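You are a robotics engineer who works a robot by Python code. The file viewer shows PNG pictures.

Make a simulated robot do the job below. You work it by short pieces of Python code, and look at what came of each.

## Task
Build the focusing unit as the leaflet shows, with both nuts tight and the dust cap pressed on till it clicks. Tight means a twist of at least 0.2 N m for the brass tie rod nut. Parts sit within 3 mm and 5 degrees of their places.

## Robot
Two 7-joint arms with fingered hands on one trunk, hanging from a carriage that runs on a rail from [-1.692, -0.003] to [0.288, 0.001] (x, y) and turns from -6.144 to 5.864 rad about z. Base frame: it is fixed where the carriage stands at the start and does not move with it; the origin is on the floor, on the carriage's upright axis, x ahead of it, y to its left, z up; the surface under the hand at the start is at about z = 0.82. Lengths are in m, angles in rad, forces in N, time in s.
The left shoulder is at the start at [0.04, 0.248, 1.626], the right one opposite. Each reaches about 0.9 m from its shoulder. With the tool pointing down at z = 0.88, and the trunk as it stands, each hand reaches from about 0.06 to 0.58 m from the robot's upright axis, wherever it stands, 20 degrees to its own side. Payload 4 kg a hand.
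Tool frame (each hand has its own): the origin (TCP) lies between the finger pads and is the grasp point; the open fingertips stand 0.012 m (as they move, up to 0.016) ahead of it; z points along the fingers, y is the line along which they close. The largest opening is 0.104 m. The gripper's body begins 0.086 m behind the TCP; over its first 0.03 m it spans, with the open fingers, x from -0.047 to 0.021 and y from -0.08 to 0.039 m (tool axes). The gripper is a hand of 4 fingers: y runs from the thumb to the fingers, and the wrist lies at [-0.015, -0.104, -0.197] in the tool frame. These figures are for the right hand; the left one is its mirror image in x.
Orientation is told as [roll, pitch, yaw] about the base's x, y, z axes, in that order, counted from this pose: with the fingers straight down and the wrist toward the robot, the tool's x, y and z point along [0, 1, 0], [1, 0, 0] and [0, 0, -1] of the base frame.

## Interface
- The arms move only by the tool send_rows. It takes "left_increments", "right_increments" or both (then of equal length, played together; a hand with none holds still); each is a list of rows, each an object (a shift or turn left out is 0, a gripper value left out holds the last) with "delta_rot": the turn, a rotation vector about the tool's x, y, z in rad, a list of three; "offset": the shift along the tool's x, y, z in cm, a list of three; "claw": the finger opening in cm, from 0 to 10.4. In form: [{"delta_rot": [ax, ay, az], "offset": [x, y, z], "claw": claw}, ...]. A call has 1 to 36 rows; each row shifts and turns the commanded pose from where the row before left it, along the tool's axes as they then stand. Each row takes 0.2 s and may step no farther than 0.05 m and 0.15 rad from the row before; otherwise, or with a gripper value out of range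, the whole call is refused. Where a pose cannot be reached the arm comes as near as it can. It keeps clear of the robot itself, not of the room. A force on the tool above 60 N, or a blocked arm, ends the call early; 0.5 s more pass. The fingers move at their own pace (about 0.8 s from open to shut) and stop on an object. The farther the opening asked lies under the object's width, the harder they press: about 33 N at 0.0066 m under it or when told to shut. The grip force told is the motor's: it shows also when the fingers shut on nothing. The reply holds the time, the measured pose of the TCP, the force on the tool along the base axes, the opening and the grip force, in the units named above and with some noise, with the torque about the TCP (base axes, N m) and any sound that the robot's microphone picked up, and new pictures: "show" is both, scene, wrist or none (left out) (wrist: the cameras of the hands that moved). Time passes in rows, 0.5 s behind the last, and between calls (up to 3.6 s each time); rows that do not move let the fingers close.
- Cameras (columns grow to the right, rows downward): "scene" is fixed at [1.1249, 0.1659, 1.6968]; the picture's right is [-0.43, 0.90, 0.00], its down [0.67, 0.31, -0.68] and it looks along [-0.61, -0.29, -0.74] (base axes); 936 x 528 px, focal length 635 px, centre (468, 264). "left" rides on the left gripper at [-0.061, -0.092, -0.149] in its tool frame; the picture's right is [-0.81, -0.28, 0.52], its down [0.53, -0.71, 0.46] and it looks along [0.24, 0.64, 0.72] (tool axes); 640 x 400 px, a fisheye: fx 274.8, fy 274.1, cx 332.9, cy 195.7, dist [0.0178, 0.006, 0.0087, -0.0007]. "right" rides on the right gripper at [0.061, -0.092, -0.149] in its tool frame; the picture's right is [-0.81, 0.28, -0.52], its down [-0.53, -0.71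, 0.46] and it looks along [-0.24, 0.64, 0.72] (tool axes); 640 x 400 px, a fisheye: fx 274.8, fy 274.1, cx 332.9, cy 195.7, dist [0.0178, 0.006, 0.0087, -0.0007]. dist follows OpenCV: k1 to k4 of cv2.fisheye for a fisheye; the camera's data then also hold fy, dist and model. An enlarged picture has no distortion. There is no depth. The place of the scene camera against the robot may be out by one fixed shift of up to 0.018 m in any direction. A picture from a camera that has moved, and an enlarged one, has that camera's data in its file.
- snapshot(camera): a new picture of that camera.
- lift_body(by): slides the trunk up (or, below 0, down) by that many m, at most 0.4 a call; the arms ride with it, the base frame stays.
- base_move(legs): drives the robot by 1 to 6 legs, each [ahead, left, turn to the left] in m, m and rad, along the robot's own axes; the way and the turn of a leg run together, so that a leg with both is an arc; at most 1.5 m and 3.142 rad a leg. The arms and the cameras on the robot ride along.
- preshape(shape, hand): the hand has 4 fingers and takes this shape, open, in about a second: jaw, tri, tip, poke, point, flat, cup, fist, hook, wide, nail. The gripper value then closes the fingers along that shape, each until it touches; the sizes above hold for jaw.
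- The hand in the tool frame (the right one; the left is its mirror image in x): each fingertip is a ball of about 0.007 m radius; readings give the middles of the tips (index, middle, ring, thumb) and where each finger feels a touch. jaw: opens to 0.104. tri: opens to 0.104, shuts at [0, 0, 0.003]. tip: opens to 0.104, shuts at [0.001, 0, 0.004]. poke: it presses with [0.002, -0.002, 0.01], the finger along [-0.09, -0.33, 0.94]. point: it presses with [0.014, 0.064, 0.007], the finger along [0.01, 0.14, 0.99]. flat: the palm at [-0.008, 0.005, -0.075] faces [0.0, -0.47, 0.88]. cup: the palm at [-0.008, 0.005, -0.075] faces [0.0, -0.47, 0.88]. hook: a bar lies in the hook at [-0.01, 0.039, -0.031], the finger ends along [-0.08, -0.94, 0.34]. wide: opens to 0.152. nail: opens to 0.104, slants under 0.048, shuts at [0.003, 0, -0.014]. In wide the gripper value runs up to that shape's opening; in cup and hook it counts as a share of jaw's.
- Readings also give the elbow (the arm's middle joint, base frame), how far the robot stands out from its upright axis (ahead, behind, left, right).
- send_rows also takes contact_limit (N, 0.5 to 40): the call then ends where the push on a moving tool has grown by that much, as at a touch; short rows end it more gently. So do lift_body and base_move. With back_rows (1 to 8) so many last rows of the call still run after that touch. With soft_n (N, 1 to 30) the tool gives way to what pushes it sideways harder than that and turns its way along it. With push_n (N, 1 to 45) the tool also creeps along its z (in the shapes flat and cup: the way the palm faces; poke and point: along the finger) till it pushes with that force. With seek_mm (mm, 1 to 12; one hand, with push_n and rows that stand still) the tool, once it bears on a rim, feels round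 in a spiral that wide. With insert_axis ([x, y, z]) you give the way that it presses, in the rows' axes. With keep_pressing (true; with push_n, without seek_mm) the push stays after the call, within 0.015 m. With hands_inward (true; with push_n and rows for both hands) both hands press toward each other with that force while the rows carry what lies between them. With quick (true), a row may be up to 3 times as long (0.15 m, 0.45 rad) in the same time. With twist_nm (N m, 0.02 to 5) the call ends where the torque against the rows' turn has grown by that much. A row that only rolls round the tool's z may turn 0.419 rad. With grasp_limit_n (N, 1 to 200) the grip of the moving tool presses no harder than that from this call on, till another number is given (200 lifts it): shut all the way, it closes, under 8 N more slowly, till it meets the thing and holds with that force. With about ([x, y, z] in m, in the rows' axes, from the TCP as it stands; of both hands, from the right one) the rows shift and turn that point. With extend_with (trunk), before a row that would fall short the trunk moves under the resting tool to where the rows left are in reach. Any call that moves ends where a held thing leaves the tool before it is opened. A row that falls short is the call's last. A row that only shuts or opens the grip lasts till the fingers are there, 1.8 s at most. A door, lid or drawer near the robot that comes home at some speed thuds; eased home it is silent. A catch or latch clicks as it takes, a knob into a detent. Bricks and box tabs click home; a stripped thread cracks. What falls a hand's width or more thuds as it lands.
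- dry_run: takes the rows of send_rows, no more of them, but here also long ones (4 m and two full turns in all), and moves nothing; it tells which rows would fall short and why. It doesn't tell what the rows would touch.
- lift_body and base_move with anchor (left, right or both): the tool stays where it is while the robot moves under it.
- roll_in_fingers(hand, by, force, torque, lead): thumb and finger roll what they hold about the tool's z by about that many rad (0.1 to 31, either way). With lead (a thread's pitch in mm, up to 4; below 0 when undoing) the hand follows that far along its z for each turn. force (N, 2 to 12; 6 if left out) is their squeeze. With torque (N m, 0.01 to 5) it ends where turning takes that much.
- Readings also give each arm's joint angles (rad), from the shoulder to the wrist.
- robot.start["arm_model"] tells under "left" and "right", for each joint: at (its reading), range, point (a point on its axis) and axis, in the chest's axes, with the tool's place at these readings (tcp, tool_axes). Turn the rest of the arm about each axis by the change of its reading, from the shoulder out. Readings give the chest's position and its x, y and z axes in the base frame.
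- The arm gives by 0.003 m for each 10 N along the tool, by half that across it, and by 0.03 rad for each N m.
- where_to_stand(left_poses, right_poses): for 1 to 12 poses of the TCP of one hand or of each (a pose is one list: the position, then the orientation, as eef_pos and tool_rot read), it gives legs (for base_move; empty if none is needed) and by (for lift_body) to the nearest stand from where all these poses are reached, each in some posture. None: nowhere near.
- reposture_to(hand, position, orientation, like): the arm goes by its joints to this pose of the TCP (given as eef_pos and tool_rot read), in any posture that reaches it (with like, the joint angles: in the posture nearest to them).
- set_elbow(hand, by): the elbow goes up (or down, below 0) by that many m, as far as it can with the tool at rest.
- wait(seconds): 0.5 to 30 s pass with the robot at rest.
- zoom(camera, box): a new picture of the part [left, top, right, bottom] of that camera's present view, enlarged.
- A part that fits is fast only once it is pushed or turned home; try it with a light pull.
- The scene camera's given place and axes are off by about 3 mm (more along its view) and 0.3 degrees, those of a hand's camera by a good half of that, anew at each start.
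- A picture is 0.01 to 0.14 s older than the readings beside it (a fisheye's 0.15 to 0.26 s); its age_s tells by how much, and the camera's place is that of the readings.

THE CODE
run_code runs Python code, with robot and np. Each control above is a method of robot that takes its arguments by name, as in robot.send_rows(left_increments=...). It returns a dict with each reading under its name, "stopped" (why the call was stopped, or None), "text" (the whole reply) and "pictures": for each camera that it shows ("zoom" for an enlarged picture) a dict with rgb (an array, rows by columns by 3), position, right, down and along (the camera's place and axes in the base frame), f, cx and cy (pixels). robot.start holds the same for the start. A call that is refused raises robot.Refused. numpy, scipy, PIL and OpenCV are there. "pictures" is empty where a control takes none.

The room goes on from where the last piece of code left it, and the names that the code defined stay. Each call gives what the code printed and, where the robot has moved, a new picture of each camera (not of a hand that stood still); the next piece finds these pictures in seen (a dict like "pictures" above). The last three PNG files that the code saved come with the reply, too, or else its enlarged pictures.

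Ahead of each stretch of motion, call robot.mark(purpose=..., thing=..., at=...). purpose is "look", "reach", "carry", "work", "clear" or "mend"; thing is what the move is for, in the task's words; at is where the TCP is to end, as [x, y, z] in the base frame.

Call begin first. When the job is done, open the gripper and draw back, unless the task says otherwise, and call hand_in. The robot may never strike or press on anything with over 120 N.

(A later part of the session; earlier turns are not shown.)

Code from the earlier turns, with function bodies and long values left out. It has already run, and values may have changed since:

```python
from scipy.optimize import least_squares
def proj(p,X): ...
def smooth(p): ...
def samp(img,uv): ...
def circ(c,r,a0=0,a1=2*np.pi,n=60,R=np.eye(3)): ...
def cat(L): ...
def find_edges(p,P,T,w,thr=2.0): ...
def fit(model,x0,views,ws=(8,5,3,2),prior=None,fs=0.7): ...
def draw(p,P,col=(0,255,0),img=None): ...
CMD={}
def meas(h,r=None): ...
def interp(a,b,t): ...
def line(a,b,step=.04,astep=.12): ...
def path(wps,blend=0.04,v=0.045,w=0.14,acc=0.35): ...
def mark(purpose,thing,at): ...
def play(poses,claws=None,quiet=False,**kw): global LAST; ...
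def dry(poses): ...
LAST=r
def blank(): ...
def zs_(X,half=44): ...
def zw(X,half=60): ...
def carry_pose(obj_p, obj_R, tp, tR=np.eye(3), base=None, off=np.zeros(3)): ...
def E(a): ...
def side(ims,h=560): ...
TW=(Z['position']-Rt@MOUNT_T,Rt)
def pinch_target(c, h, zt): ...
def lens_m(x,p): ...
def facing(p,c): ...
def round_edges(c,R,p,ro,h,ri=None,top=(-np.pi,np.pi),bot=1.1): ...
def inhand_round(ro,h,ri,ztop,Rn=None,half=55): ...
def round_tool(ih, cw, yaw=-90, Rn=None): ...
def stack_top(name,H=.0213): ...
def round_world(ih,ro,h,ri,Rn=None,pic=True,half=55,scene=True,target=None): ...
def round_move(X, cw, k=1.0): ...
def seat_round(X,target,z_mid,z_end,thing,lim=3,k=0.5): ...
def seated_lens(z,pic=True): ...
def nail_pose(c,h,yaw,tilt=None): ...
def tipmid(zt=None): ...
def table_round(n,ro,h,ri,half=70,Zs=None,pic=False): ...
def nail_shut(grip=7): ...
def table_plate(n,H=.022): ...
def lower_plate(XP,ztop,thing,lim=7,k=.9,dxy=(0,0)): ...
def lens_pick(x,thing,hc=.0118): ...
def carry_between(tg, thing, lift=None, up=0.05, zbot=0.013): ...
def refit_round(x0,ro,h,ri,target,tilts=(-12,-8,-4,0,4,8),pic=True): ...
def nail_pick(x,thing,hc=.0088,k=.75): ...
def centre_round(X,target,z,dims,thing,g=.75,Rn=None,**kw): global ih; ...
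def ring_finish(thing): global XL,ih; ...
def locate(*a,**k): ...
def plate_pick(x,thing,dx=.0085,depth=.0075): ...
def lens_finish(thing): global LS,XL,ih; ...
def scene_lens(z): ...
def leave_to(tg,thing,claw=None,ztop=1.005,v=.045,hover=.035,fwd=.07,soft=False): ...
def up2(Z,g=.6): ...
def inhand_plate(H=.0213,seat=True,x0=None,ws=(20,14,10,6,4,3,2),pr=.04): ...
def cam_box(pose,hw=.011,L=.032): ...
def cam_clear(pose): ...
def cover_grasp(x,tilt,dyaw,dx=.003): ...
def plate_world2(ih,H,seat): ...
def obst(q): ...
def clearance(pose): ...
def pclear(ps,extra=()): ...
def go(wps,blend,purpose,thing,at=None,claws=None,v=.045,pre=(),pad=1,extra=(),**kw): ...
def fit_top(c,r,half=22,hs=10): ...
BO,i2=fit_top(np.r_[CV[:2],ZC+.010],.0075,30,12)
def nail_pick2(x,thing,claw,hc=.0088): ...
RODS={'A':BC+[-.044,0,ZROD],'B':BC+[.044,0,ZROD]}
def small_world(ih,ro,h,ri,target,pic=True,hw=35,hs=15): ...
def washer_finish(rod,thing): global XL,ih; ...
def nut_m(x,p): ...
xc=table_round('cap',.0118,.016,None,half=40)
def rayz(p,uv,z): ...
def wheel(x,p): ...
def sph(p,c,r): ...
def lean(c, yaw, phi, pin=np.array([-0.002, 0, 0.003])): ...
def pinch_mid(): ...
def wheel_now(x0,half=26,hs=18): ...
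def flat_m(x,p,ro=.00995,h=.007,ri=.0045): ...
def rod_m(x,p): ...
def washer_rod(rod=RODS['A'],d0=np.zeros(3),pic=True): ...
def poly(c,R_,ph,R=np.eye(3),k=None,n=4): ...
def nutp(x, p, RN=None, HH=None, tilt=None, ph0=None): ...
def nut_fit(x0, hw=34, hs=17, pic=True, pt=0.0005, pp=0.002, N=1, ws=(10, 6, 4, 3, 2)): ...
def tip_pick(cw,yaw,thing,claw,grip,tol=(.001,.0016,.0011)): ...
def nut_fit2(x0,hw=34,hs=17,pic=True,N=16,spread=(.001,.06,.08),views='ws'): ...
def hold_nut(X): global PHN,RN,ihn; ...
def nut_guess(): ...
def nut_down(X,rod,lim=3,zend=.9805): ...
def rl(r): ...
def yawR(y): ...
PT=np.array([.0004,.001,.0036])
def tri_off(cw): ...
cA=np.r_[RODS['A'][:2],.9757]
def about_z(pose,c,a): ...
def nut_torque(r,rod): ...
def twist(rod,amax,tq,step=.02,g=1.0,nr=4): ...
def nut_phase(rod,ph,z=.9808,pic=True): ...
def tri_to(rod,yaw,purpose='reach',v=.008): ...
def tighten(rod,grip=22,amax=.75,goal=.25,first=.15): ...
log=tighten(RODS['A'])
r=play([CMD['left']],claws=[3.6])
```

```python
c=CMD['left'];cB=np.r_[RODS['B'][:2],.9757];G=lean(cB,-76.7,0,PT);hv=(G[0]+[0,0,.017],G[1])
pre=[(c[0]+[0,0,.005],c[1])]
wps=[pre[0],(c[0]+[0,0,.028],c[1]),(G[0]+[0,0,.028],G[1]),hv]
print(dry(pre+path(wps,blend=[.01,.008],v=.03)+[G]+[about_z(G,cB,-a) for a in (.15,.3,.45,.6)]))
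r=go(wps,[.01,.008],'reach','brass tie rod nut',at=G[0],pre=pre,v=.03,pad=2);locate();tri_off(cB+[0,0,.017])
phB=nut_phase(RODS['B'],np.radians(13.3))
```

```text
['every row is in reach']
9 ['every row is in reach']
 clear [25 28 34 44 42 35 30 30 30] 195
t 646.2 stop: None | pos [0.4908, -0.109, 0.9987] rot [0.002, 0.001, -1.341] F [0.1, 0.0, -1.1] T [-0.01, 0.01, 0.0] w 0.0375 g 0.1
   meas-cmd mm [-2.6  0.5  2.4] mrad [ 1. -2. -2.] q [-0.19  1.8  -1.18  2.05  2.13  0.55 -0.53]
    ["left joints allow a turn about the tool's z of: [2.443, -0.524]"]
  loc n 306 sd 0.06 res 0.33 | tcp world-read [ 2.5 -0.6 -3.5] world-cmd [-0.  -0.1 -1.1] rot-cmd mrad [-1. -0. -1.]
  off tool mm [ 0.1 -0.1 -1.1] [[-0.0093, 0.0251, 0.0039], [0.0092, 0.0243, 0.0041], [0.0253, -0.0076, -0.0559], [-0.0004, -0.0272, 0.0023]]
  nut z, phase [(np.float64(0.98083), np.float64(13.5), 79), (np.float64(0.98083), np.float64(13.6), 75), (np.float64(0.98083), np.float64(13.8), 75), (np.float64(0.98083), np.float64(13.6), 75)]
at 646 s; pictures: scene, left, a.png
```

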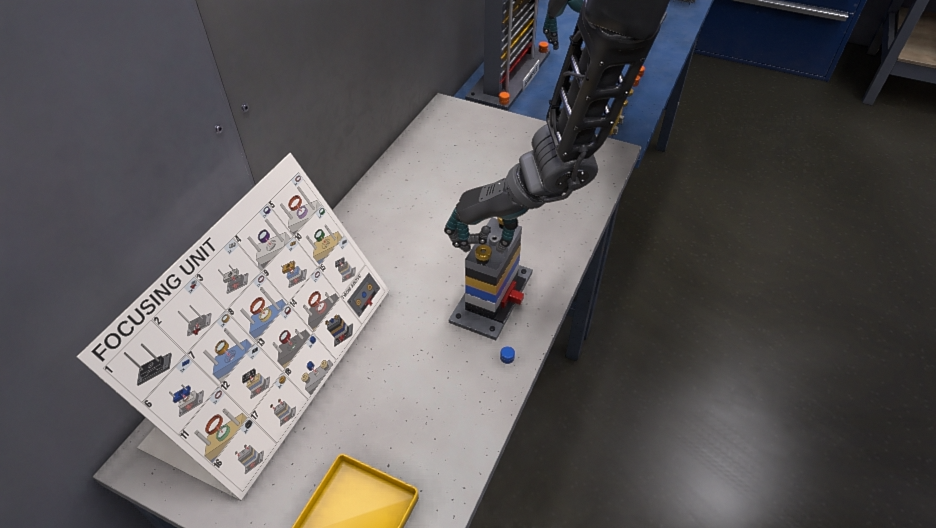

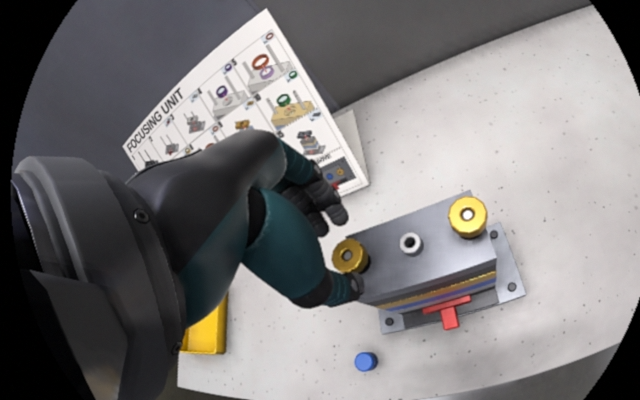

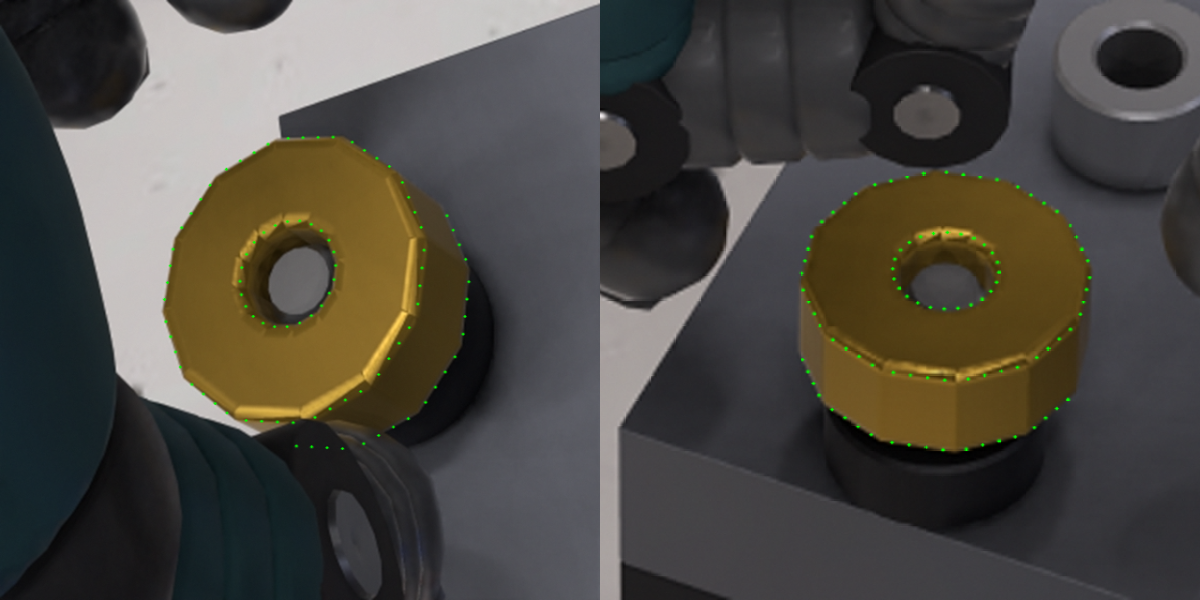

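```python
tri_to(RODS['B'],-76.4)
log=tighten(RODS['B'],amax=.72,goal=.265)
r=robot.wait(seconds=.5);LAST=r;print('held',r['left_torque'],r['left_force'])
mark('clear','brass tie rod nut',CMD['left'][0]);r=play([CMD['left']],claws=[3.6]);print(r['left_torque']);locate();tri_off(cB);phB2=nut_phase(RODS['B'],phB-log[-1][0]*.5)
```

```text
['every row is in reach']
t 647.8 stop: None | pos [0.4924, -0.1098, 0.9829] rot [0.002, 0.001, -1.341] F [0.0, -0.6, 0.4] T [0.0, 0.0, 0.03] w 0.0375 g 0.0
   meas-cmd mm [-1.  -0.3  3.6] mrad [ 1. -2. -8.] q [-0.19  1.75 -1.18  2.01  2.13  0.54 -0.55]
    ["left joints allow a turn about the tool's z of: [4.712, -0.524]"]
  loc n 306 sd 0.05 res 0.19 | tcp world-read [ 1.3 -0.3 -2.5] world-cmd [ 0.3 -0.5  1.1] rot-cmd mrad [-1. -1. -6.]
  off tool mm [-0.2 -0.6  1.1] [[-0.0093, 0.0251, 0.0039], [0.0092, 0.0243, 0.0041], [0.0253, -0.0076, -0.0559], [-0.0004, -0.0272, 0.0023]]
    ["left joints allow a turn about the tool's z of: [4.712, -0.524]"]
  grip 18.7 0.0199 [-0.9, 1.2, 0.3] [0.01, 0.01, -0.04]
    ["left joints allow a turn about the tool's z of: [4.712, -0.698]"]
  a 0.15 T 0.07 F [-0.9  0.8 -0.1] d [-0.3  0.4] w 0.017 None []
    ["left joints allow a turn about the tool's z of: [4.538, -0.873]"]
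  a 0.3 T 0.16 F [-1.   0.2 -0.4] d [0.3 0.3] w 0.0169 None []
    ["left joints allow a turn about the tool's z of: [4.363, -1.047]"]
  a 0.39 T 0.201 F [-1.3  1.3  0.5] d [-1.4  2. ] w 0.017 None []
    ["left joints allow a turn about the tool's z of: [4.363, -1.047]"]
  a 0.45 T 0.2 F [-2.3  2.8  1.8] d [-1.4  1.9] w 0.0166 None []
    ["left joints allow a turn about the tool's z of: [4.363, -1.047]"]
  a 0.51 T 0.198 F [-2.9  2.6  1.6] d [-1.2  0.6] w 0.0165 None []
    ["left joints allow a turn about the tool's z of: [4.189, -1.222]"]
  a 0.6 T 0.238 F [-7.   4.6  0.2] d [-4.   3.8] w 0.017 None []
    ["left joints allow a turn about the tool's z of: [1.222, -1.222]"]
  a 0.66 T 0.271 F [-6.3  3.9  1.8] d [-3.8  4.1] w 0.0171 None []
held [-0.01, -0.01, 0.29] [-6.1, 2.2, 1.2]
t 657.1 stop: None | pos [0.4887, -0.108, 0.9814] rot [-0.013, 0.005, -1.983] F [-0.3, 0.2, -0.2] T [0.0, 0.01, 0.0] w 0.0362 g 0.0
   meas-cmd mm [-5.3  1.9  1. ] mrad [12. 10. 17.] q [-0.32  1.76 -1.    1.83  0.9   0.4   0.18]
    ["left joints allow a turn about the tool's z of: [1.222, -1.222]"]
[0.0, 0.01, 0.0]
  loc n 324 sd 0.04 res 0.18 | tcp world-read [ 2.9 -0.3 -1.9] world-cmd [-2.4  1.6 -0.8] rot-cmd mrad [ 9. 12. 19.]
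  off tool mm [ 2.7 -0.   0.2] [[-0.0088, 0.0246, 0.0046], [0.0092, 0.0253, 0.0042], [0.0248, -0.0068, -0.0561], [0.0001, -0.0261, 0.0029]]
  nut z, phase [(np.float64(0.98075), np.float64(-1.2), 77), (np.float64(0.98075), np.float64(-0.8), 74), (np.float64(0.98075), np.float64(-0.9), 71), (np.float64(0.98075), np.float64(-1.1), 68)]
at 657 s; pictures: scene, left, a.png
```

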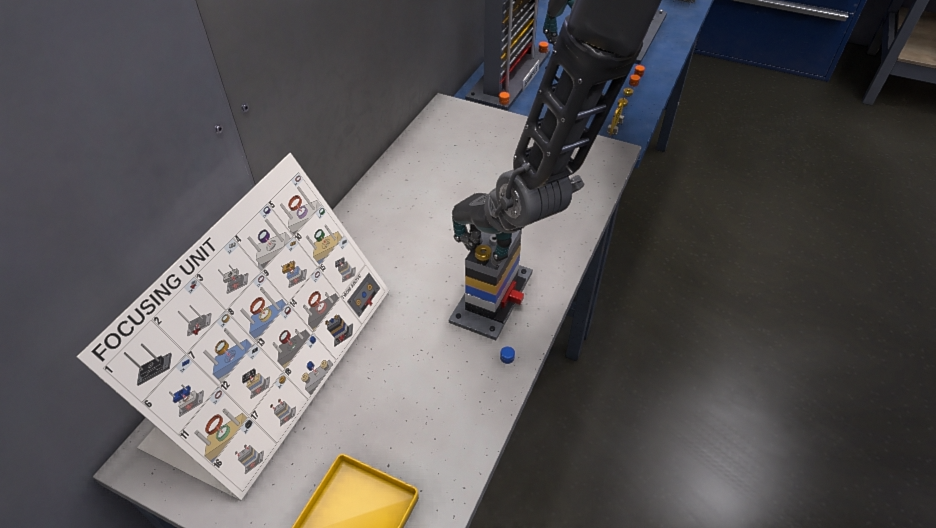

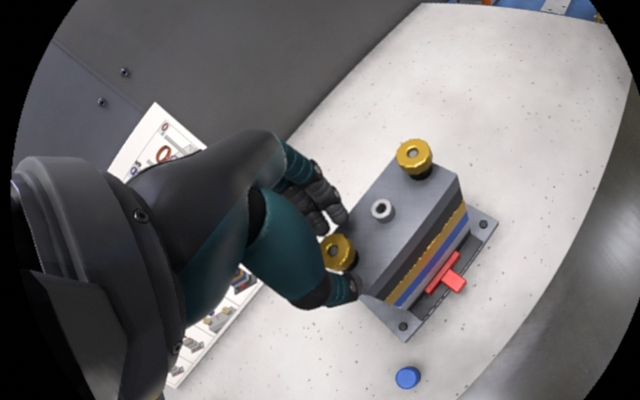

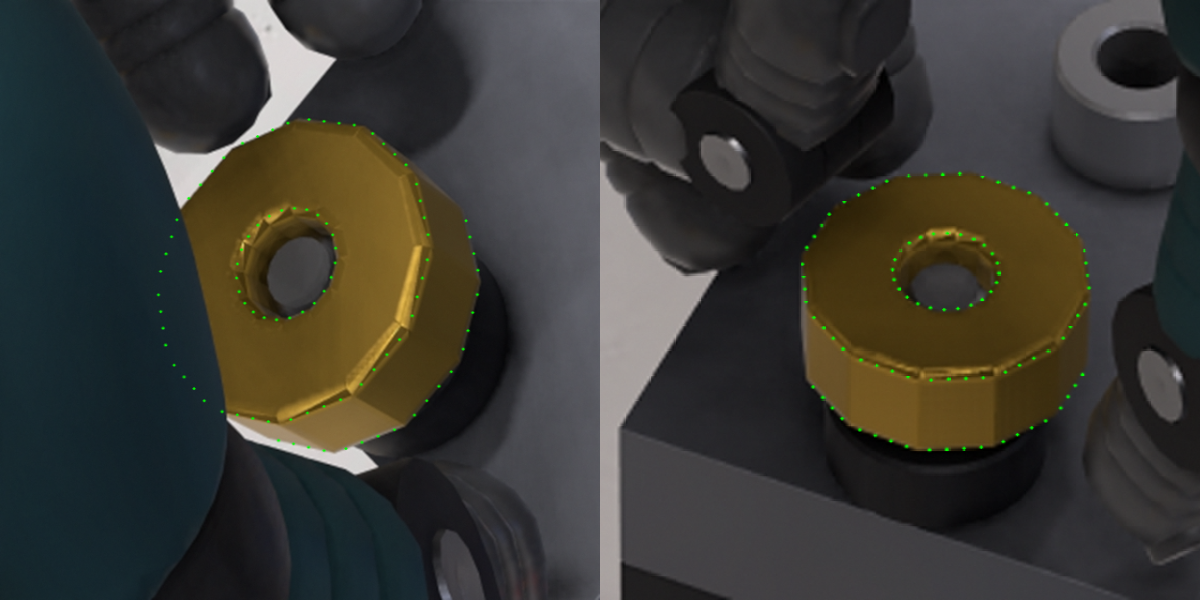

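```python
c=CMD['left'];PC=np.array([.0004,.001,.0036]);G=lean(np.r_[xc[:2],.829],-100,0,PC);hov=(G[0]+[0,0,.02],G[1])
pre=[(c[0]+[0,0,.005],c[1])]
wps=[pre[0],(c[0]+[0,0,.032],c[1]),(np.r_[.548,-.052,1.008],interp(c,G,.7)[1]),(np.r_[G[0][:2],.93],G[1]),hov]
TT=[([-.009,.025,.004],.008),([.009,.025,.004],.008),([0,-.026,.003],.009)]
ps=pre+path(wps,blend=[.012,.03,.03],v=.04);print(pclear(ps,TT)[0]);print(np.array([p[0] for p in ps]).round(3))
r=go(wps,[.012,.03,.03],'reach','dust cap',at=G[0],pre=pre,v=.04,pad=3,extra=TT);locate()
def cap_m(x,p,ro=.01185,h=.016):
    R=E([x[3],x[4],0]);a=facing(p,x);c=np.array(x[:3]);n=R[:,2]
    return cat([circ(c-n*.001,ro,a+1.7,a+4.6,28,R),circ(c-n*h,ro,a-1.35,a+1.35,28,R),circ(c,ro-.0016,n=36,R=R)])
def cap_fit(x0,N=6,pt=.0005,hw=34,hs=17,pic=True,views='ws'):
    x0=np.array(x0,float);Zw=zw(x0[:3]-[0,0,.008],hw);Zs=zs_(x0[:3]-[0,0,.008],hs);V=[Z for Z,k in ((Zw,'w'),(Zs,'s')) if k in views]
    out=[];rng=np.random.default_rng(0)
    for i in range(N):
        xs=x0+(rng.normal(size=5)*np.r_[[.0006]*3,pt*.5,pt*.5] if i else 0)
        x,e,f=fit(cap_m,xs,V,ws=(12,8,6,4,3,2),prior=[.003]*3+[pt,pt]);s=0
        for p in V:
            Pp,T=cap_m(x,p);e_,n,ok=find_edges(p,Pp,T,2,1.5);d=np.abs(((proj(p,Pp)-e_)*n).sum(1));s+=(ok*np.exp(-.5*d**2)).sum()
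        out.append((s,x))
    out.sort(key=lambda t:-t[0])
    for s,x in out[:2]: print('  cap',x[:3].round(4),'tilt',np.degrees(x[3:]).round(2),round(s,1))
    x=out[0][1];print('  in hand',(TW[1].T@(x[:3]-TW[0])*1000).round(2))
    if pic: side([draw(Z,cap_m(x,Z)[0]) for Z in (Zw,Zs)],600)
    return x
XC=cap_fit(np.r_[xc[:3],0,0])
```

```text
[13 13 10 14 37 33 26 27 27 27]
[[ 0.492 -0.108  0.985]
 [ 0.492 -0.108  0.996]
 [ 0.501 -0.099  1.011]
 [ 0.525 -0.075  1.009]
 [ 0.548 -0.051  0.994]
 [ 0.555 -0.041  0.959]
 [ 0.558 -0.035  0.923]
 [ 0.559 -0.034  0.888]
 [ 0.559 -0.034  0.864]
 [ 0.559 -0.034  0.853]]
13 ['every row is in reach']
 clear [13 13 10 14 37 33 26 27 27 27 27 27 27] 196
t 659.8 stop: None | pos [0.5623, -0.0364, 0.8557] rot [0.009, -0.006, -1.763] F [0.2, 0.2, -0.1] T [-0.01, 0.02, -0.04] w 0.0361 g 0.0
   meas-cmd mm [ 3.5 -2.5  3.1] mrad [ -8.  -8. -18.] q [-0.23  1.35 -1.17  1.24  0.81  0.59  0.3 ]
    ["left joints allow a turn about the tool's z of: [4.189, -1.396]"]
  loc n 136 sd 0.05 res 0.19 | tcp world-read [ 1.9 -0.1 -1.9] world-cmd [ 5.4 -2.6  1.2] rot-cmd mrad [ -9.  -8. -16.]
  cap [ 0.5588 -0.0349  0.8352] tilt [ 0.   -0.01] 47.7
  cap [ 0.5588 -0.0349  0.8352] tilt [0.01 0.02] 46.6
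  in hand [-5.69 -0.73 18.56]
at 660 s; pictures: scene, left, a.png
```

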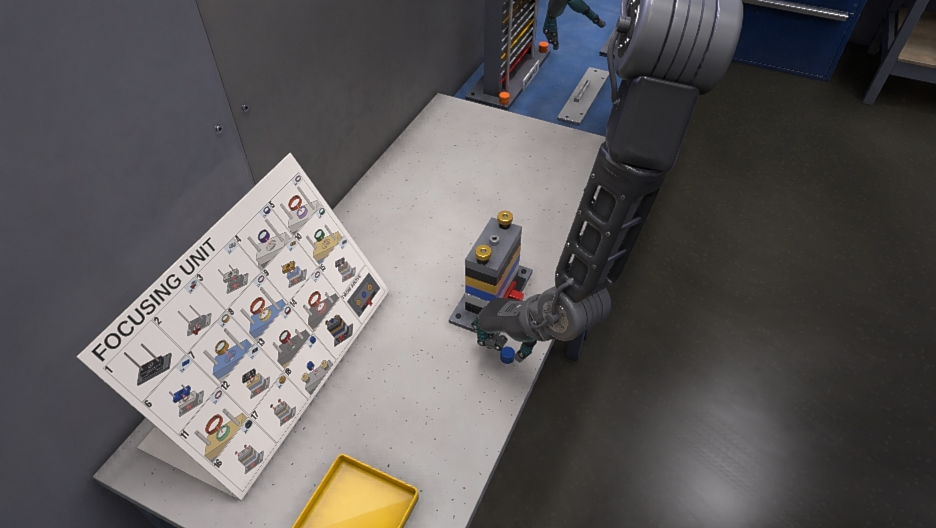

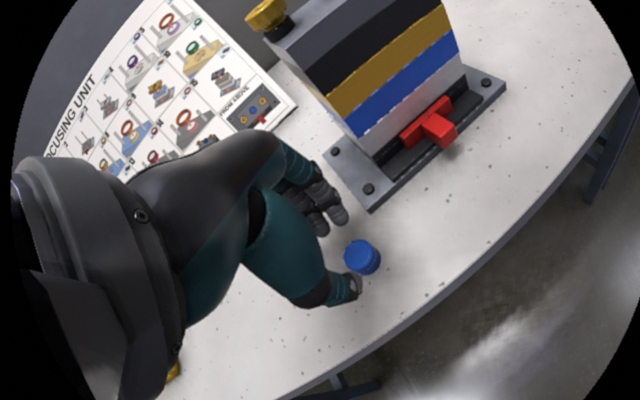

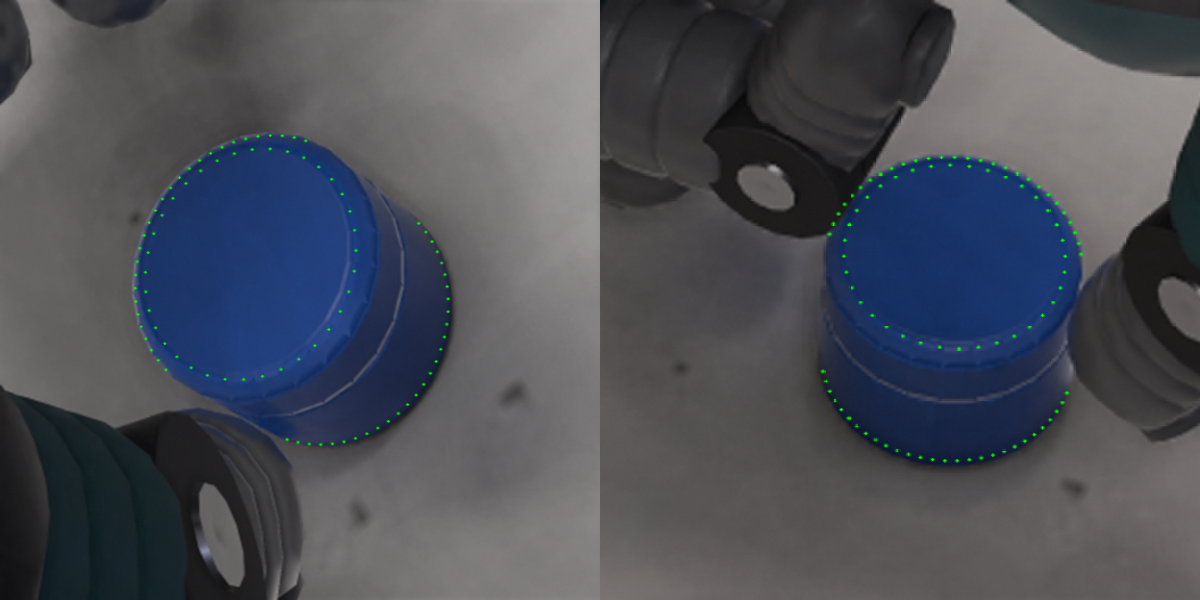

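```python
cw=np.r_[XC[:2],.8297];G=lean(cw,-100,0,PC);c=CMD['left'];a=(G[0]+[0,0,.014],G[1])
ps=path([c,a,G],blend=[.004],v=.01)+[G,G];print(dry(ps));mark('reach','dust cap',G[0]);play(ps);locate();e,et=tri_off(cw)
if np.abs(et).max()>.0011:
    c=CMD['left'];a=(c[0]+.8*e,c[1]);play([a,a,a]);locate();e,et=tri_off(cw)
if np.abs(et).max()<.0016:
    r=play([CMD['left']],claws=[0],grasp_limit_n=7);print(r['left_fingertips'],r.get('left_touch'));locate()
XC=cap_fit(XC,pt=.04,N=8)
```

```text
['every row is in reach']
t 661.3 stop: None | pos [0.5559, -0.034, 0.8347] rot [0.0, 0.006, -1.749] F [0.1, 0.7, 0.1] T [-0.02, 0.01, -0.02] w 0.0361 g 0.1
   meas-cmd mm [-2.7 -0.1  1.4] mrad [ 6. -1. -4.] q [-0.21  1.28 -1.18  1.18  0.77  0.57  0.34]
    ["left joints allow a turn about the tool's z of: [4.363, -1.396]"]
  loc n 115 sd 0.05 res 0.2 | tcp world-read [ 2.3 -0.6 -1.6] world-cmd [-0.5 -0.8 -0.2] rot-cmd mrad [ 4. -1. -2.]
  off tool mm [ 0.3 -0.8 -0.2] [[-0.0088, 0.0246, 0.0046], [0.0096, 0.0248, 0.0047], [0.0248, -0.0068, -0.0561], [0.0001, -0.0261, 0.0029]]
t 662.6 stop: None | pos [0.5559, -0.0338, 0.8348] rot [0.0, 0.006, -1.749] F [-0.3, 0.2, -0.3] T [0.02, 0.02, 0.0] w 0.0162 g 6.1
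   meas-cmd mm [-2.3  0.8  1.7] mrad [ 2.  0. -2.] q [-0.21  1.28 -1.18  1.18  0.77  0.57  0.34]
    ["left joints allow a turn about the tool's z of: [4.363, -1.396]"]
[[-0.009, 0.0129, 0.0044], [0.0075, 0.013, 0.0039], [0.0258, -0.0065, -0.058], [-0.0008, -0.0186, 0.0028]] [[-0.0064, 0.008, 0.0044], [0.0064, 0.009, 0.0027], None, [0.0014, -0.0139, 0.0025]]
  loc n 114 sd 0.05 res 0.19 | tcp world-read [ 2.6 -0.8 -1.2] world-cmd [0.3 0.  0.5] rot-cmd mrad [ 0. -1.  0.]
  cap [ 0.559  -0.0333  0.8361] tilt [-2.89 -1.59] 34.7
  cap [ 0.5585 -0.0338  0.8354] tilt [ 0.22 -3.62] 29.8
  in hand [ 0.27 -1.42 -2.52]
at 663 s; pictures: scene, left, a.png
```

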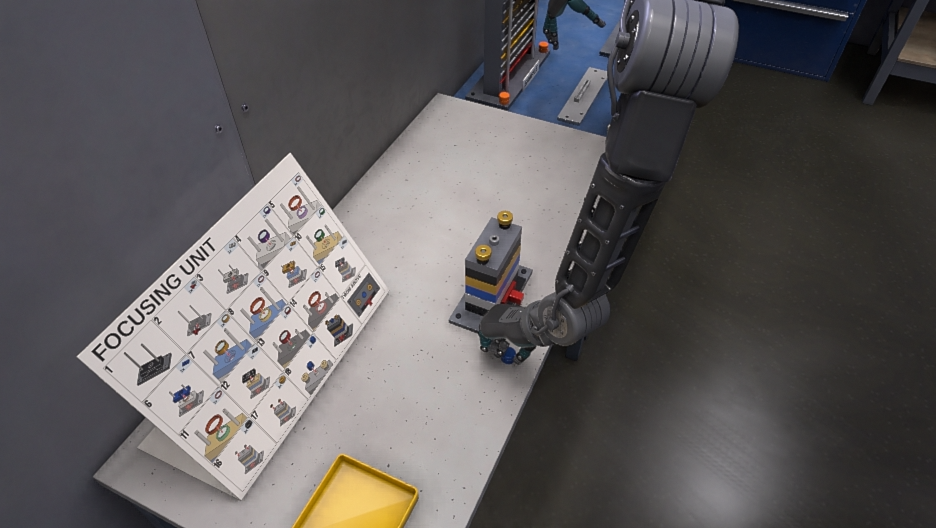

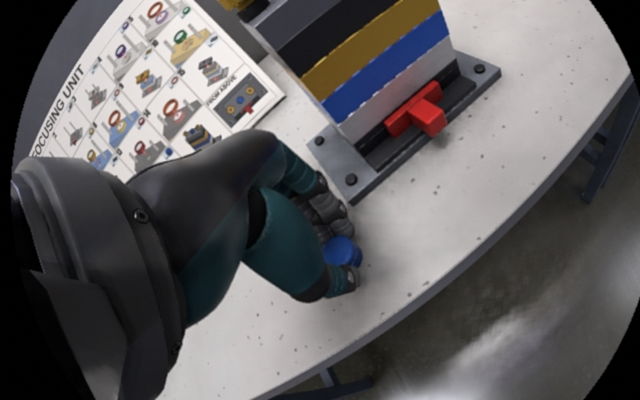

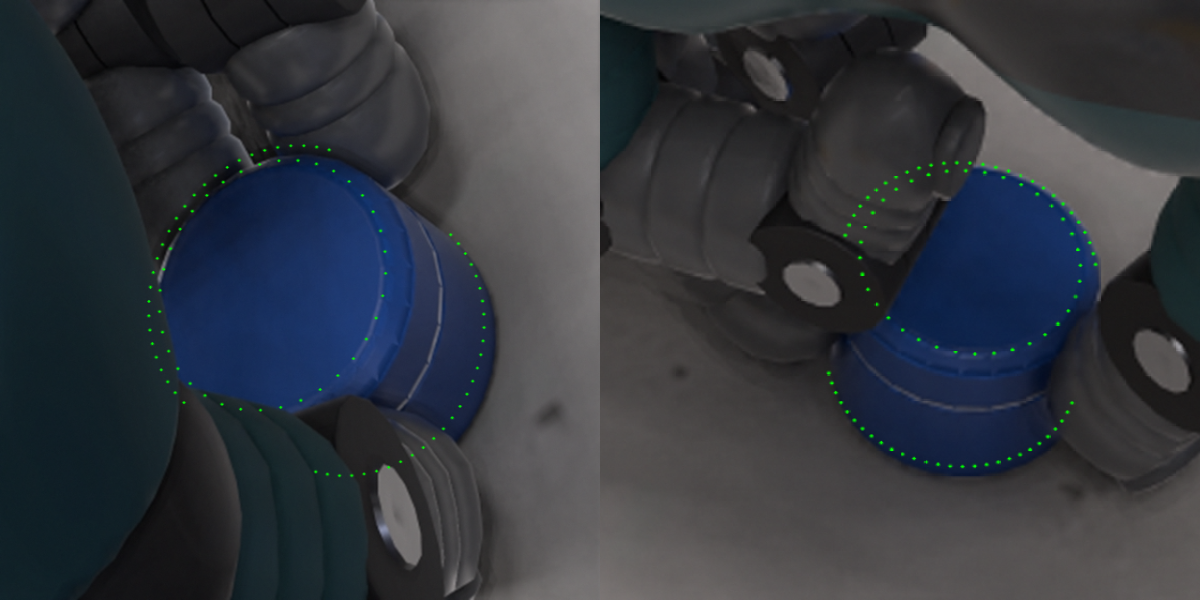

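```python
print(BO)
ihc=np.array([-.0001,-.0018,-.0018]);c=CMD['left'];BOSS=np.r_[BO[:2],.9681]
tg=lean(BOSS+[0,0,.0225],-92,0,ihc)
pre=[(c[0]+[0,0,.006],c[1]),(c[0]+[0,0,.016],c[1])];s=pre[-1]
wps=[s,(s[0]+[-.003,0,.10],s[1]),(np.r_[.52,-.058,1.018],interp(s,tg,.6)[1]),(tg[0]+[0,0,.027],tg[1]),tg]
CP=[([-.009,.014,.004],.008),([.009,.014,.004],.008),([0,-.018,.003],.009),([0,0,.008],.014)]
r=go(wps,[.04,.03,.014],'carry','dust cap',pre=pre,v=.038,pad=3,extra=CP);print(r['left_fingertips'],r.get('left_touch'));locate()
def cap_m(x,p,ro=.0120,h=.0169):
    R=E([x[3],x[4],0]);a=facing(p,x);c=np.array(x[:3]);n=R[:,2]
    return cat([circ(c-n*.0012,ro-.0004,a+1.7,a+4.6,28,R),circ(c-n*(h-.0003),ro,a-1.35,a+1.35,32,R)]+[((c+ro*(R@[np.cos(a+s*np.pi/2),np.sin(a+s*np.pi/2),0]))-np.linspace(.003,.015,8)[:,None]*n,np.tile(n,(8,1))) for s in (1,-1)])
def cap_fit(x0,N=6,pt=.0005,hw=36,hs=18,pic=True,views='ws'):
    x0=np.array(x0,float);Zw=zw(x0[:3]-[0,0,.008],hw);Zs=zs_(x0[:3]-[0,0,.008],hs)
    for Z in (Zw,Zs): Z['rgb']=up2(Z,.6)
    V=[Z for Z,k in ((Zw,'w'),(Zs,'s')) if k in views]
    out=[];rng=np.random.default_rng(0)
    for i in range(N):
        xs=x0+(rng.normal(size=5)*np.r_[[.0007]*3,pt*.7,pt*.7] if i else 0)
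        x,e,f=fit(cap_m,xs,V,ws=(14,10,6,4,3,2),prior=[.003]*3+[pt*2,pt*2]);s=0
        for p in V:
            Pp,T=cap_m(x,p);e_,n,ok=find_edges(p,Pp,T,2,1.5);d=np.abs(((proj(p,Pp)-e_)*n).sum(1));s+=(ok*np.exp(-.5*d**2)).sum()
        out.append((s,x))
    out.sort(key=lambda t:-t[0])
    for s,x in out[:3]: print('  cap',x[:3].round(4),'tilt',np.degrees(x[3:]).round(2),round(s,1))
    x=out[0][1];n=E([x[3],x[4],0])[:,2];print('  in hand',(TW[1].T@(x[:3]-TW[0])*1000).round(2),'top-boss',((x[:3]-BOSS)*1000).round(2),'rim-boss',((x[:3]-.0169*n-BOSS)*1000).round(2))
    if pic: side([draw(Z,cap_m(x,Z)[0]) for Z in (Zw,Zs)],640)
    return x
XC=cap_fit(np.r_[TW[0]+TW[1]@ihc,-.04,0],pt=.05,N=14)
```

```text
[ 0.4496 -0.1104  0.9681  0.0075]
15 ['every row is in reach']
 clear [26 26 25 25 24 31 29 30 14 21 20  9  9  9  9] 193
t 665.8 stop: None | pos [0.4464, -0.1105, 0.9908] rot [-0.001, 0.002, -1.605] F [-0.6, 0.2, -0.2] T [0.0, 0.0, -0.01] w 0.0172 g 6.7
   meas-cmd mm [-3.3  1.7  2. ] mrad [2. 1. 1.] q [-0.22  1.77 -1.15  2.07  1.95  0.47 -0.61]
    ["left joints allow a turn about the tool's z of: [1.92, -0.873]"]
[[-0.0078, 0.0133, 0.004], [0.0089, 0.0131, 0.0042], [0.0254, -0.0035, -0.0655], [-0.0008, -0.0186, 0.0028]] [[-0.0054, 0.0084, 0.0032], [0.0065, 0.0091, 0.0021], None, [0.0008, -0.0127, 0.0019]]
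  loc n 330 sd 0.05 res 0.29 | tcp world-read [ 2.6 -1.7 -1.9] world-cmd [-0.7 -0.   0.1] rot-cmd mrad [1. 2. 2.]
  cap [ 0.4492 -0.1111  0.9907] tilt [-4.58  1.35] 37.7
  cap [ 0.4494 -0.1115  0.9907] tilt [-2.71  2.61] 37.0
  cap [ 0.4496 -0.1106  0.9915] tilt [-5.87 -1.23] 35.7
  in hand [ 0.19 -1.15 -1.84] top-boss [-0.42 -0.69 22.61] rim-boss [-0.81 -2.04  5.77]
at 666 s; pictures: scene, left, a.png
```

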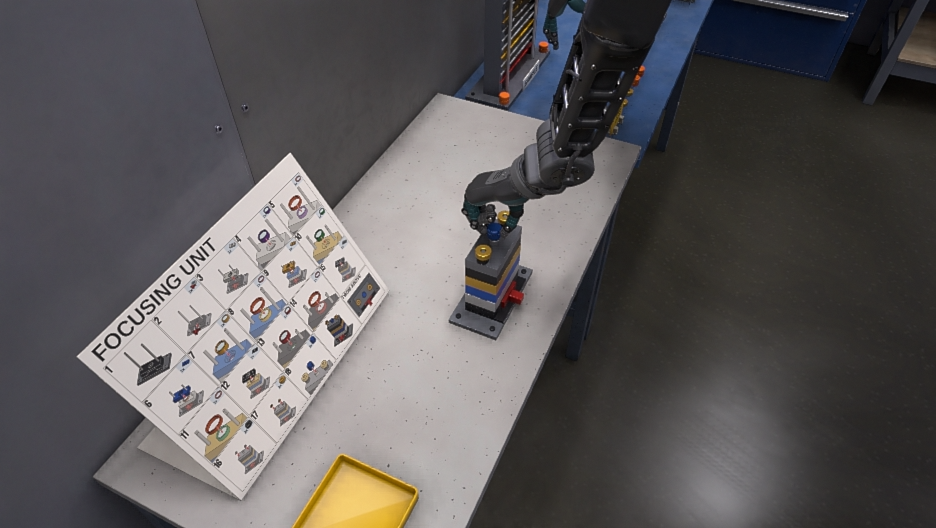

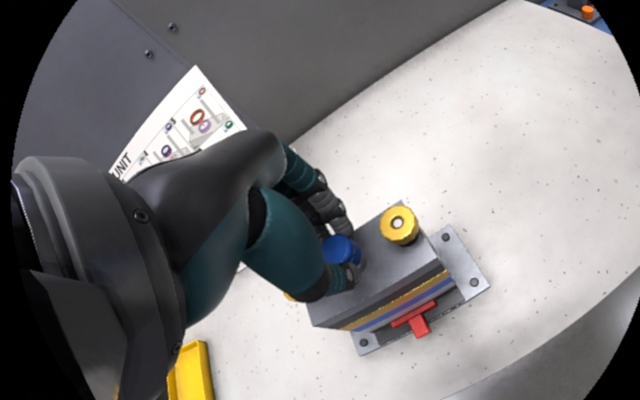

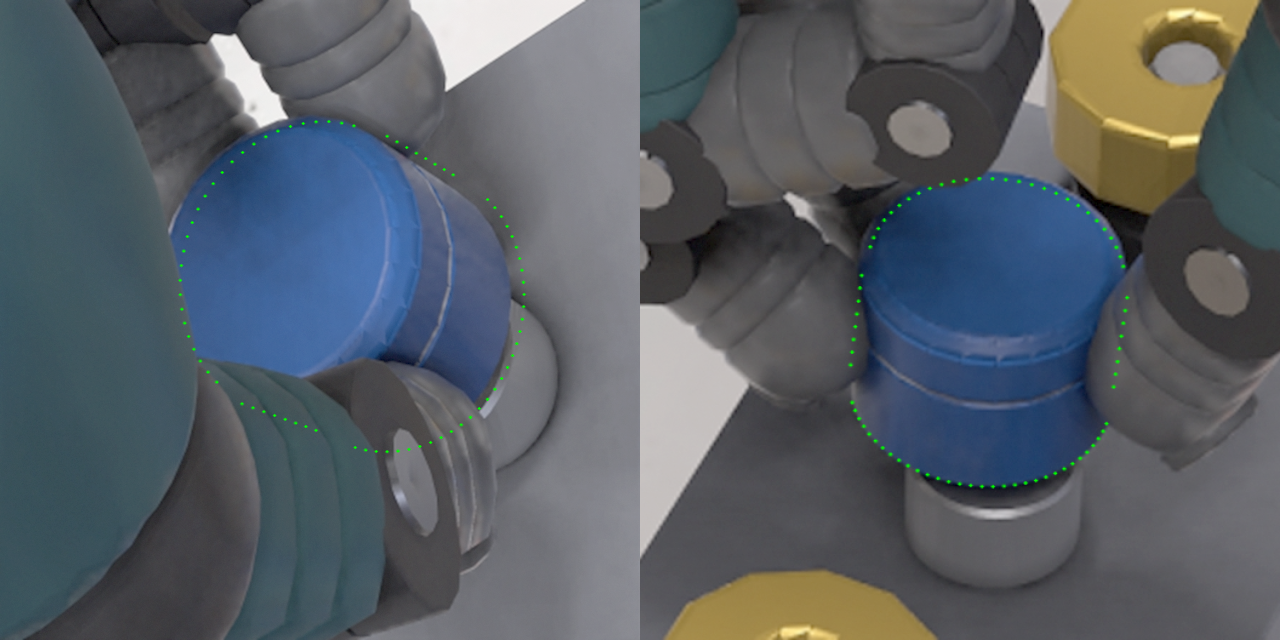

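```python
def blue(Z):
    Q={k:v for k,v in Z.items() if k in ('position','right','down','along','f','fy','cx','cy','cam','dist')};I=Z['rgb'].astype(float)
    b=(I[...,2]-I[...,0])/(I[...,2]+I[...,0]+12);b=np.clip((b-.10)/.16,0,1)*120
    Q['rgb']=np.repeat(b[...,None],3,2).astype(np.uint8);return Q
def cap_fit(x0,N=6,pt=.0005,hw=36,hs=18,pic=True,dims=(.0120,.0169)):
    x0=np.array(x0,float);Zw=zw(x0[:3]-[0,0,.008],hw);Zs=zs_(x0[:3]-[0,0,.008],hs);V=[blue(Zw),blue(Zs)]
    m=lambda x,p:cap_m(x,p,*dims)
    out=[];rng=np.random.default_rng(0)
    for i in range(N):
        xs=x0+(rng.normal(size=5)*np.r_[[.0007]*3,pt*.7,pt*.7] if i else 0)
        x,e,f=fit(m,xs,V,ws=(16,10,6,4,3),prior=[.003]*3+[pt*3,pt*3]);s=0
        for p in V:
            Pp,T=m(x,p);e_,n,ok=find_edges(p,Pp,T,3,1.5);d=np.abs(((proj(p,Pp)-e_)*n).sum(1));s+=(ok*np.exp(-.5*(d/1.3)**2)).sum()
        out.append((s,x))
    out.sort(key=lambda t:-t[0])
    for s,x in out[:4]: print('  cap',x[:3].round(4),'tilt',np.degrees(x[3:]).round(2),round(s,1))
    x=out[0][1];n=E([x[3],x[4],0])[:,2];print('  in hand',(TW[1].T@(x[:3]-TW[0])*1000).round(2),'top-boss',((x[:3]-BOSS)*1000).round(2),'rim-boss',((x[:3]-.0169*n-BOSS)*1000).round(2))
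    if pic:
        ims=[]
        for Z in (Zw,Zs):
            Z=dict(Z);Z['rgb']=up2(Z,.6);im=draw(Z,m(x,Z)[0]);a=facing(Z,x);im=draw(Z,circ(x[:3]-n*.007,dims[0],a-1.3,a+1.3,16,E([x[3],x[4],0]))[0],(255,0,0),im)
            ims.append(draw(Z,circ(BOSS-[0,0,.0101],.008,a-1.5,a+1.5,20)[0],(255,255,0),im))
        side(ims,640)
    return x
XC=cap_fit(np.r_[.450,-.1105,.991,-.04,0],pt=.05,N=14)
```

```text
  cap [ 0.4505 -0.1115  0.9915] tilt [-0.77  2.25] 49.3
  cap [ 0.451  -0.1116  0.9917] tilt [1.83 4.61] 48.7
  cap [ 0.451  -0.1117  0.9917] tilt [2.44 4.6 ] 47.2
  cap [ 0.4505 -0.1116  0.9916] tilt [-0.44  2.45] 45.7
  in hand [ 1.46 -0.72 -2.67] top-boss [ 0.84 -1.16 23.45] rim-boss [ 0.18 -1.39  6.56]
at 666 s; pictures: a.png
```

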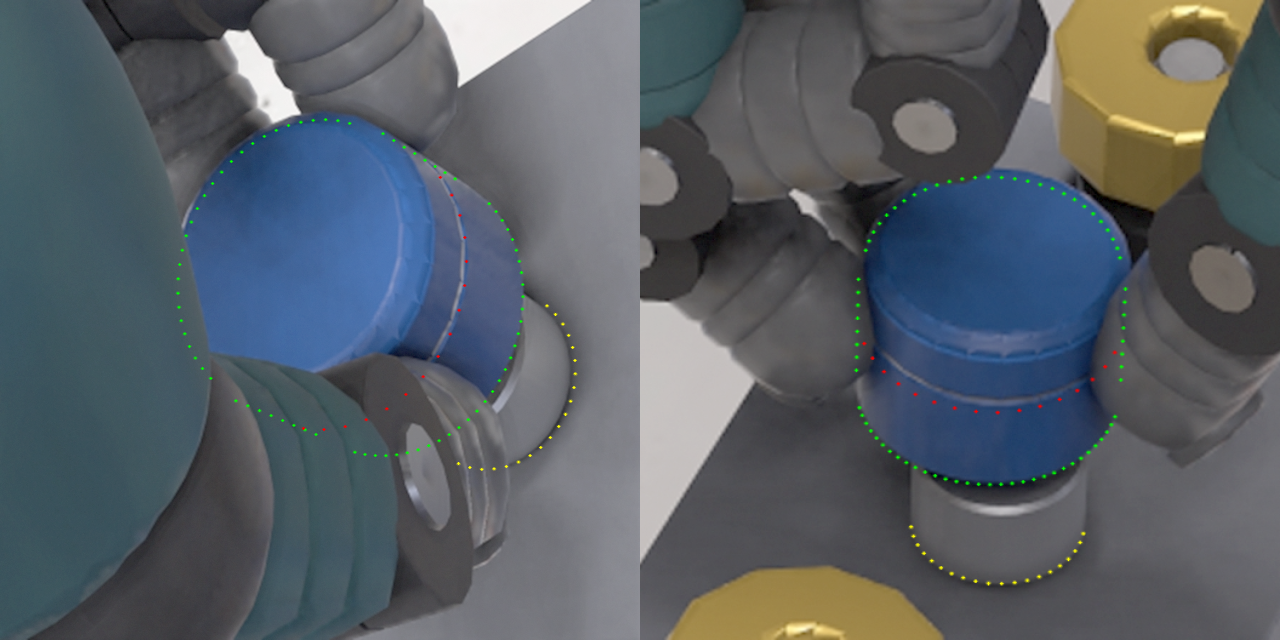

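```python
def cap_fit3(x0,hw=36,hs=18,pic=True,free=True):
    global CD
    x0=np.array(x0,float);Zs_=[zw(x0[:3]-[0,0,.008],hw),zs_(x0[:3]-[0,0,.008],hs)];Bs=[blue(Z) for Z in Zs_]
    def m(x,p):
        R=E([x[3],x[4],0]);a=facing(p,x);c=np.array(x[:3]);n=R[:,2];ro,h=x[5],x[6]
        return cat([circ(c-n*.0010,ro-.0003,a+1.7,a+4.6,36,R),circ(c-n*(h-.0002),ro,a-1.35,a+1.35,36,R)]+[((c+ro*(R@[np.cos(a+s*np.pi/2),np.sin(a+s*np.pi/2),0]))-np.linspace(.003,.015,8)[:,None]*n,np.tile(n,(8,1))) for s in (1,-1)])
    def seam(x,p):
        R=E([x[3],x[4],0]);a=facing(p,x);return circ(x[:3]-R[:,2]*x[7],x[5],a-1.0,a+1.0,30,R)
    def ridge(p,Pp,T,w):
        uv=proj(p,Pp);t=proj(p,Pp+T*1e-4)-uv;t/=np.linalg.norm(t,axis=1)[:,None];n=np.c_[-t[:,1],t[:,0]];s=np.arange(-w-4,w+4.01,.5)
        I=samp(smooth(p),uv[:,None,:]+s[None,:,None]*n[:,None,:])[...,0];g=I[:,8:-8]-np.maximum(I[:,:-16],I[:,16:]);i=g.argmax(1)
        return uv+s[8:-8][i][:,None]*n,n,g.max(1)>5
    x=np.r_[x0[:5],CD];xi=x.copy();pr=np.r_[[.003]*3,.15,.15,[.0002 if free else 1e-6]*3]
    for w in (14,10,7,5,4,3):
        Es=[find_edges(p,*m(x,p),w) for p in Bs];Rs=[ridge(p,*seam(x,p),w+2) for p in Zs_]
        def f(y): return np.concatenate([((proj(p,m(y,p)[0])-e)*n).sum(1)[ok] for p,(e,n,ok) in zip(Bs,Es)]+[((proj(p,seam(y,p)[0])-e)*n).sum(1)[ok] for p,(e,n,ok) in zip(Zs_,Rs)]+[(y-xi)/pr])
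        s=least_squares(f,x,loss='cauchy',f_scale=max(1,w/3),x_scale=1e-3);x=s.x
    n=E([x[3],x[4],0])[:,2]
    print('  cap tilt',np.degrees(x[3:5]).round(2),'dims',(x[5:]*1000).round(2),'top-boss',((x[:3]-BOSS)*1000).round(2),'rim-boss',((x[:3]-x[6]*n-BOSS)*1000).round(2),'med',np.median(np.abs(s.fun)).round(2),len(s.fun),'in hand',(TW[1].T@(x[:3]-TW[0])*1000).round(2))
    if pic: side([draw(Z,seam(x,Z)[0],(255,0,0),draw(Z,m(x,Z)[0],img=up2(Z,.6))) for Z in Zs_],640)
    return x
CD=np.array([.012,.0169,.0068])
X1=cap_fit3(np.r_[.4503,-.1112,.992,-.03,0]);X2=cap_fit3(XC)
```

```text
cap tilt [-2.28  1.06] dims [11.66 18.59  7.42] top-boss [ 0.41 -0.89 24.64] rim-boss [ 0.07 -1.63  6.07] med 0.44 147 in hand [ 1.02 -0.98 -3.87]
  cap tilt [-2.27  1.13] dims [11.69 18.58  7.38] top-boss [ 0.45 -0.84 24.64] rim-boss [ 0.09 -1.57  6.08] med 0.59 147 in hand [ 1.06 -1.04 -3.87]
at 666 s; pictures: a.png
```

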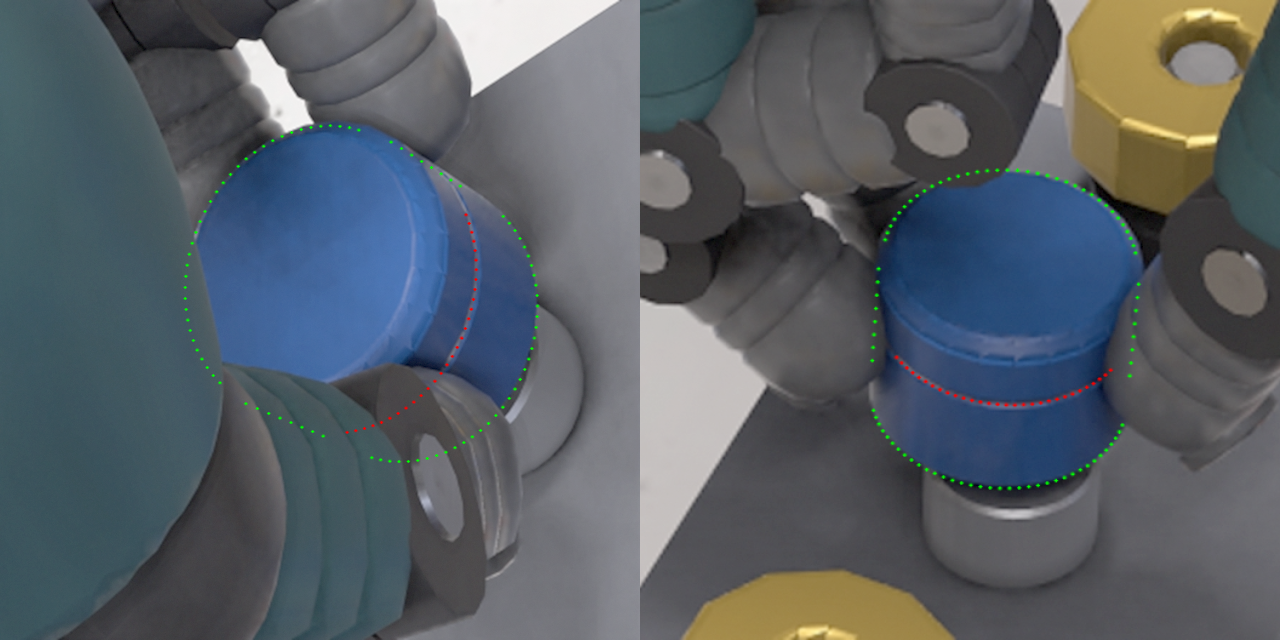

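```python
XC=(X1+X2)/2;CD=XC[5:].copy();n_=E([XC[3],XC[4],0])[:,2];rim=XC[:3]-CD[1]*n_
ihc=TW[1].T@(XC[:3]-TW[0]);RC=TW[1].T@E([XC[3],XC[4],0])
def cap_guess():
    n=(TW[1]@RC)[:,2];return np.r_[TW[0]+TW[1]@ihc,-np.arcsin(n[1]),np.arctan2(n[0],n[2])]
t=rim[:2]+.9*(BOSS[:2]-rim[:2]);a=carry_pose(rim,E([XC[3]*.9,XC[4]*.9,0]),np.r_[t,.9681+.002]);b=(a[0]+[0,0,-.0115],a[1])
ps=[a,a,a]+line(a,b,step=.0012)+[b];print(dry(ps));mark('carry','dust cap',b[0])
r=play(ps,contact_limit=3)
if r['stopped']: CMD['left']=(np.r_[b[0][:2],meas('left')[0][2]-.002],b[1])
print(r['left_fingertips'],r.get('left_touch'));locate();XC=cap_fit3(cap_guess(),free=False)
```

```text
['every row is in reach']
t 669.0 stop: None | pos [0.4473, -0.1099, 0.9761] rot [0.016, 0.032, -1.605] F [0.6, -0.2, 1.1] T [0.01, 0.08, 0.0] w 0.0176 g 7.2
   meas-cmd mm [-1.4  1.4  2.8] mrad [-5. -1. -1.] q [-0.23  1.72 -1.13  2.05  2.05  0.44 -0.73]
    ["left joints allow a turn about the tool's z of: [0.175, -0.873]"]
[[-0.0074, 0.0133, 0.003], [0.0089, 0.0131, 0.0042], [0.0254, -0.0035, -0.0655], [-0.0008, -0.0186, 0.0028]] [[-0.0064, 0.0086, 0.0031], [0.0063, 0.009, 0.0029], None, [0.001, -0.0129, 0.0022]]
  loc n 328 sd 0.05 res 0.26 | tcp world-read [ 1.8 -1.2 -3. ] world-cmd [ 0.5  0.2 -0.1] rot-cmd mrad [-5. -1.  1.]
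  cap tilt [-0.44  0.57] dims [11.68 18.59  7.4 ] top-boss [0.61 0.04 9.21] rim-boss [ 0.43 -0.1  -9.37] med 0.43 160 in hand [ 1.14 -0.91 -4.14]
at 669 s; pictures: scene, left, a.png
```

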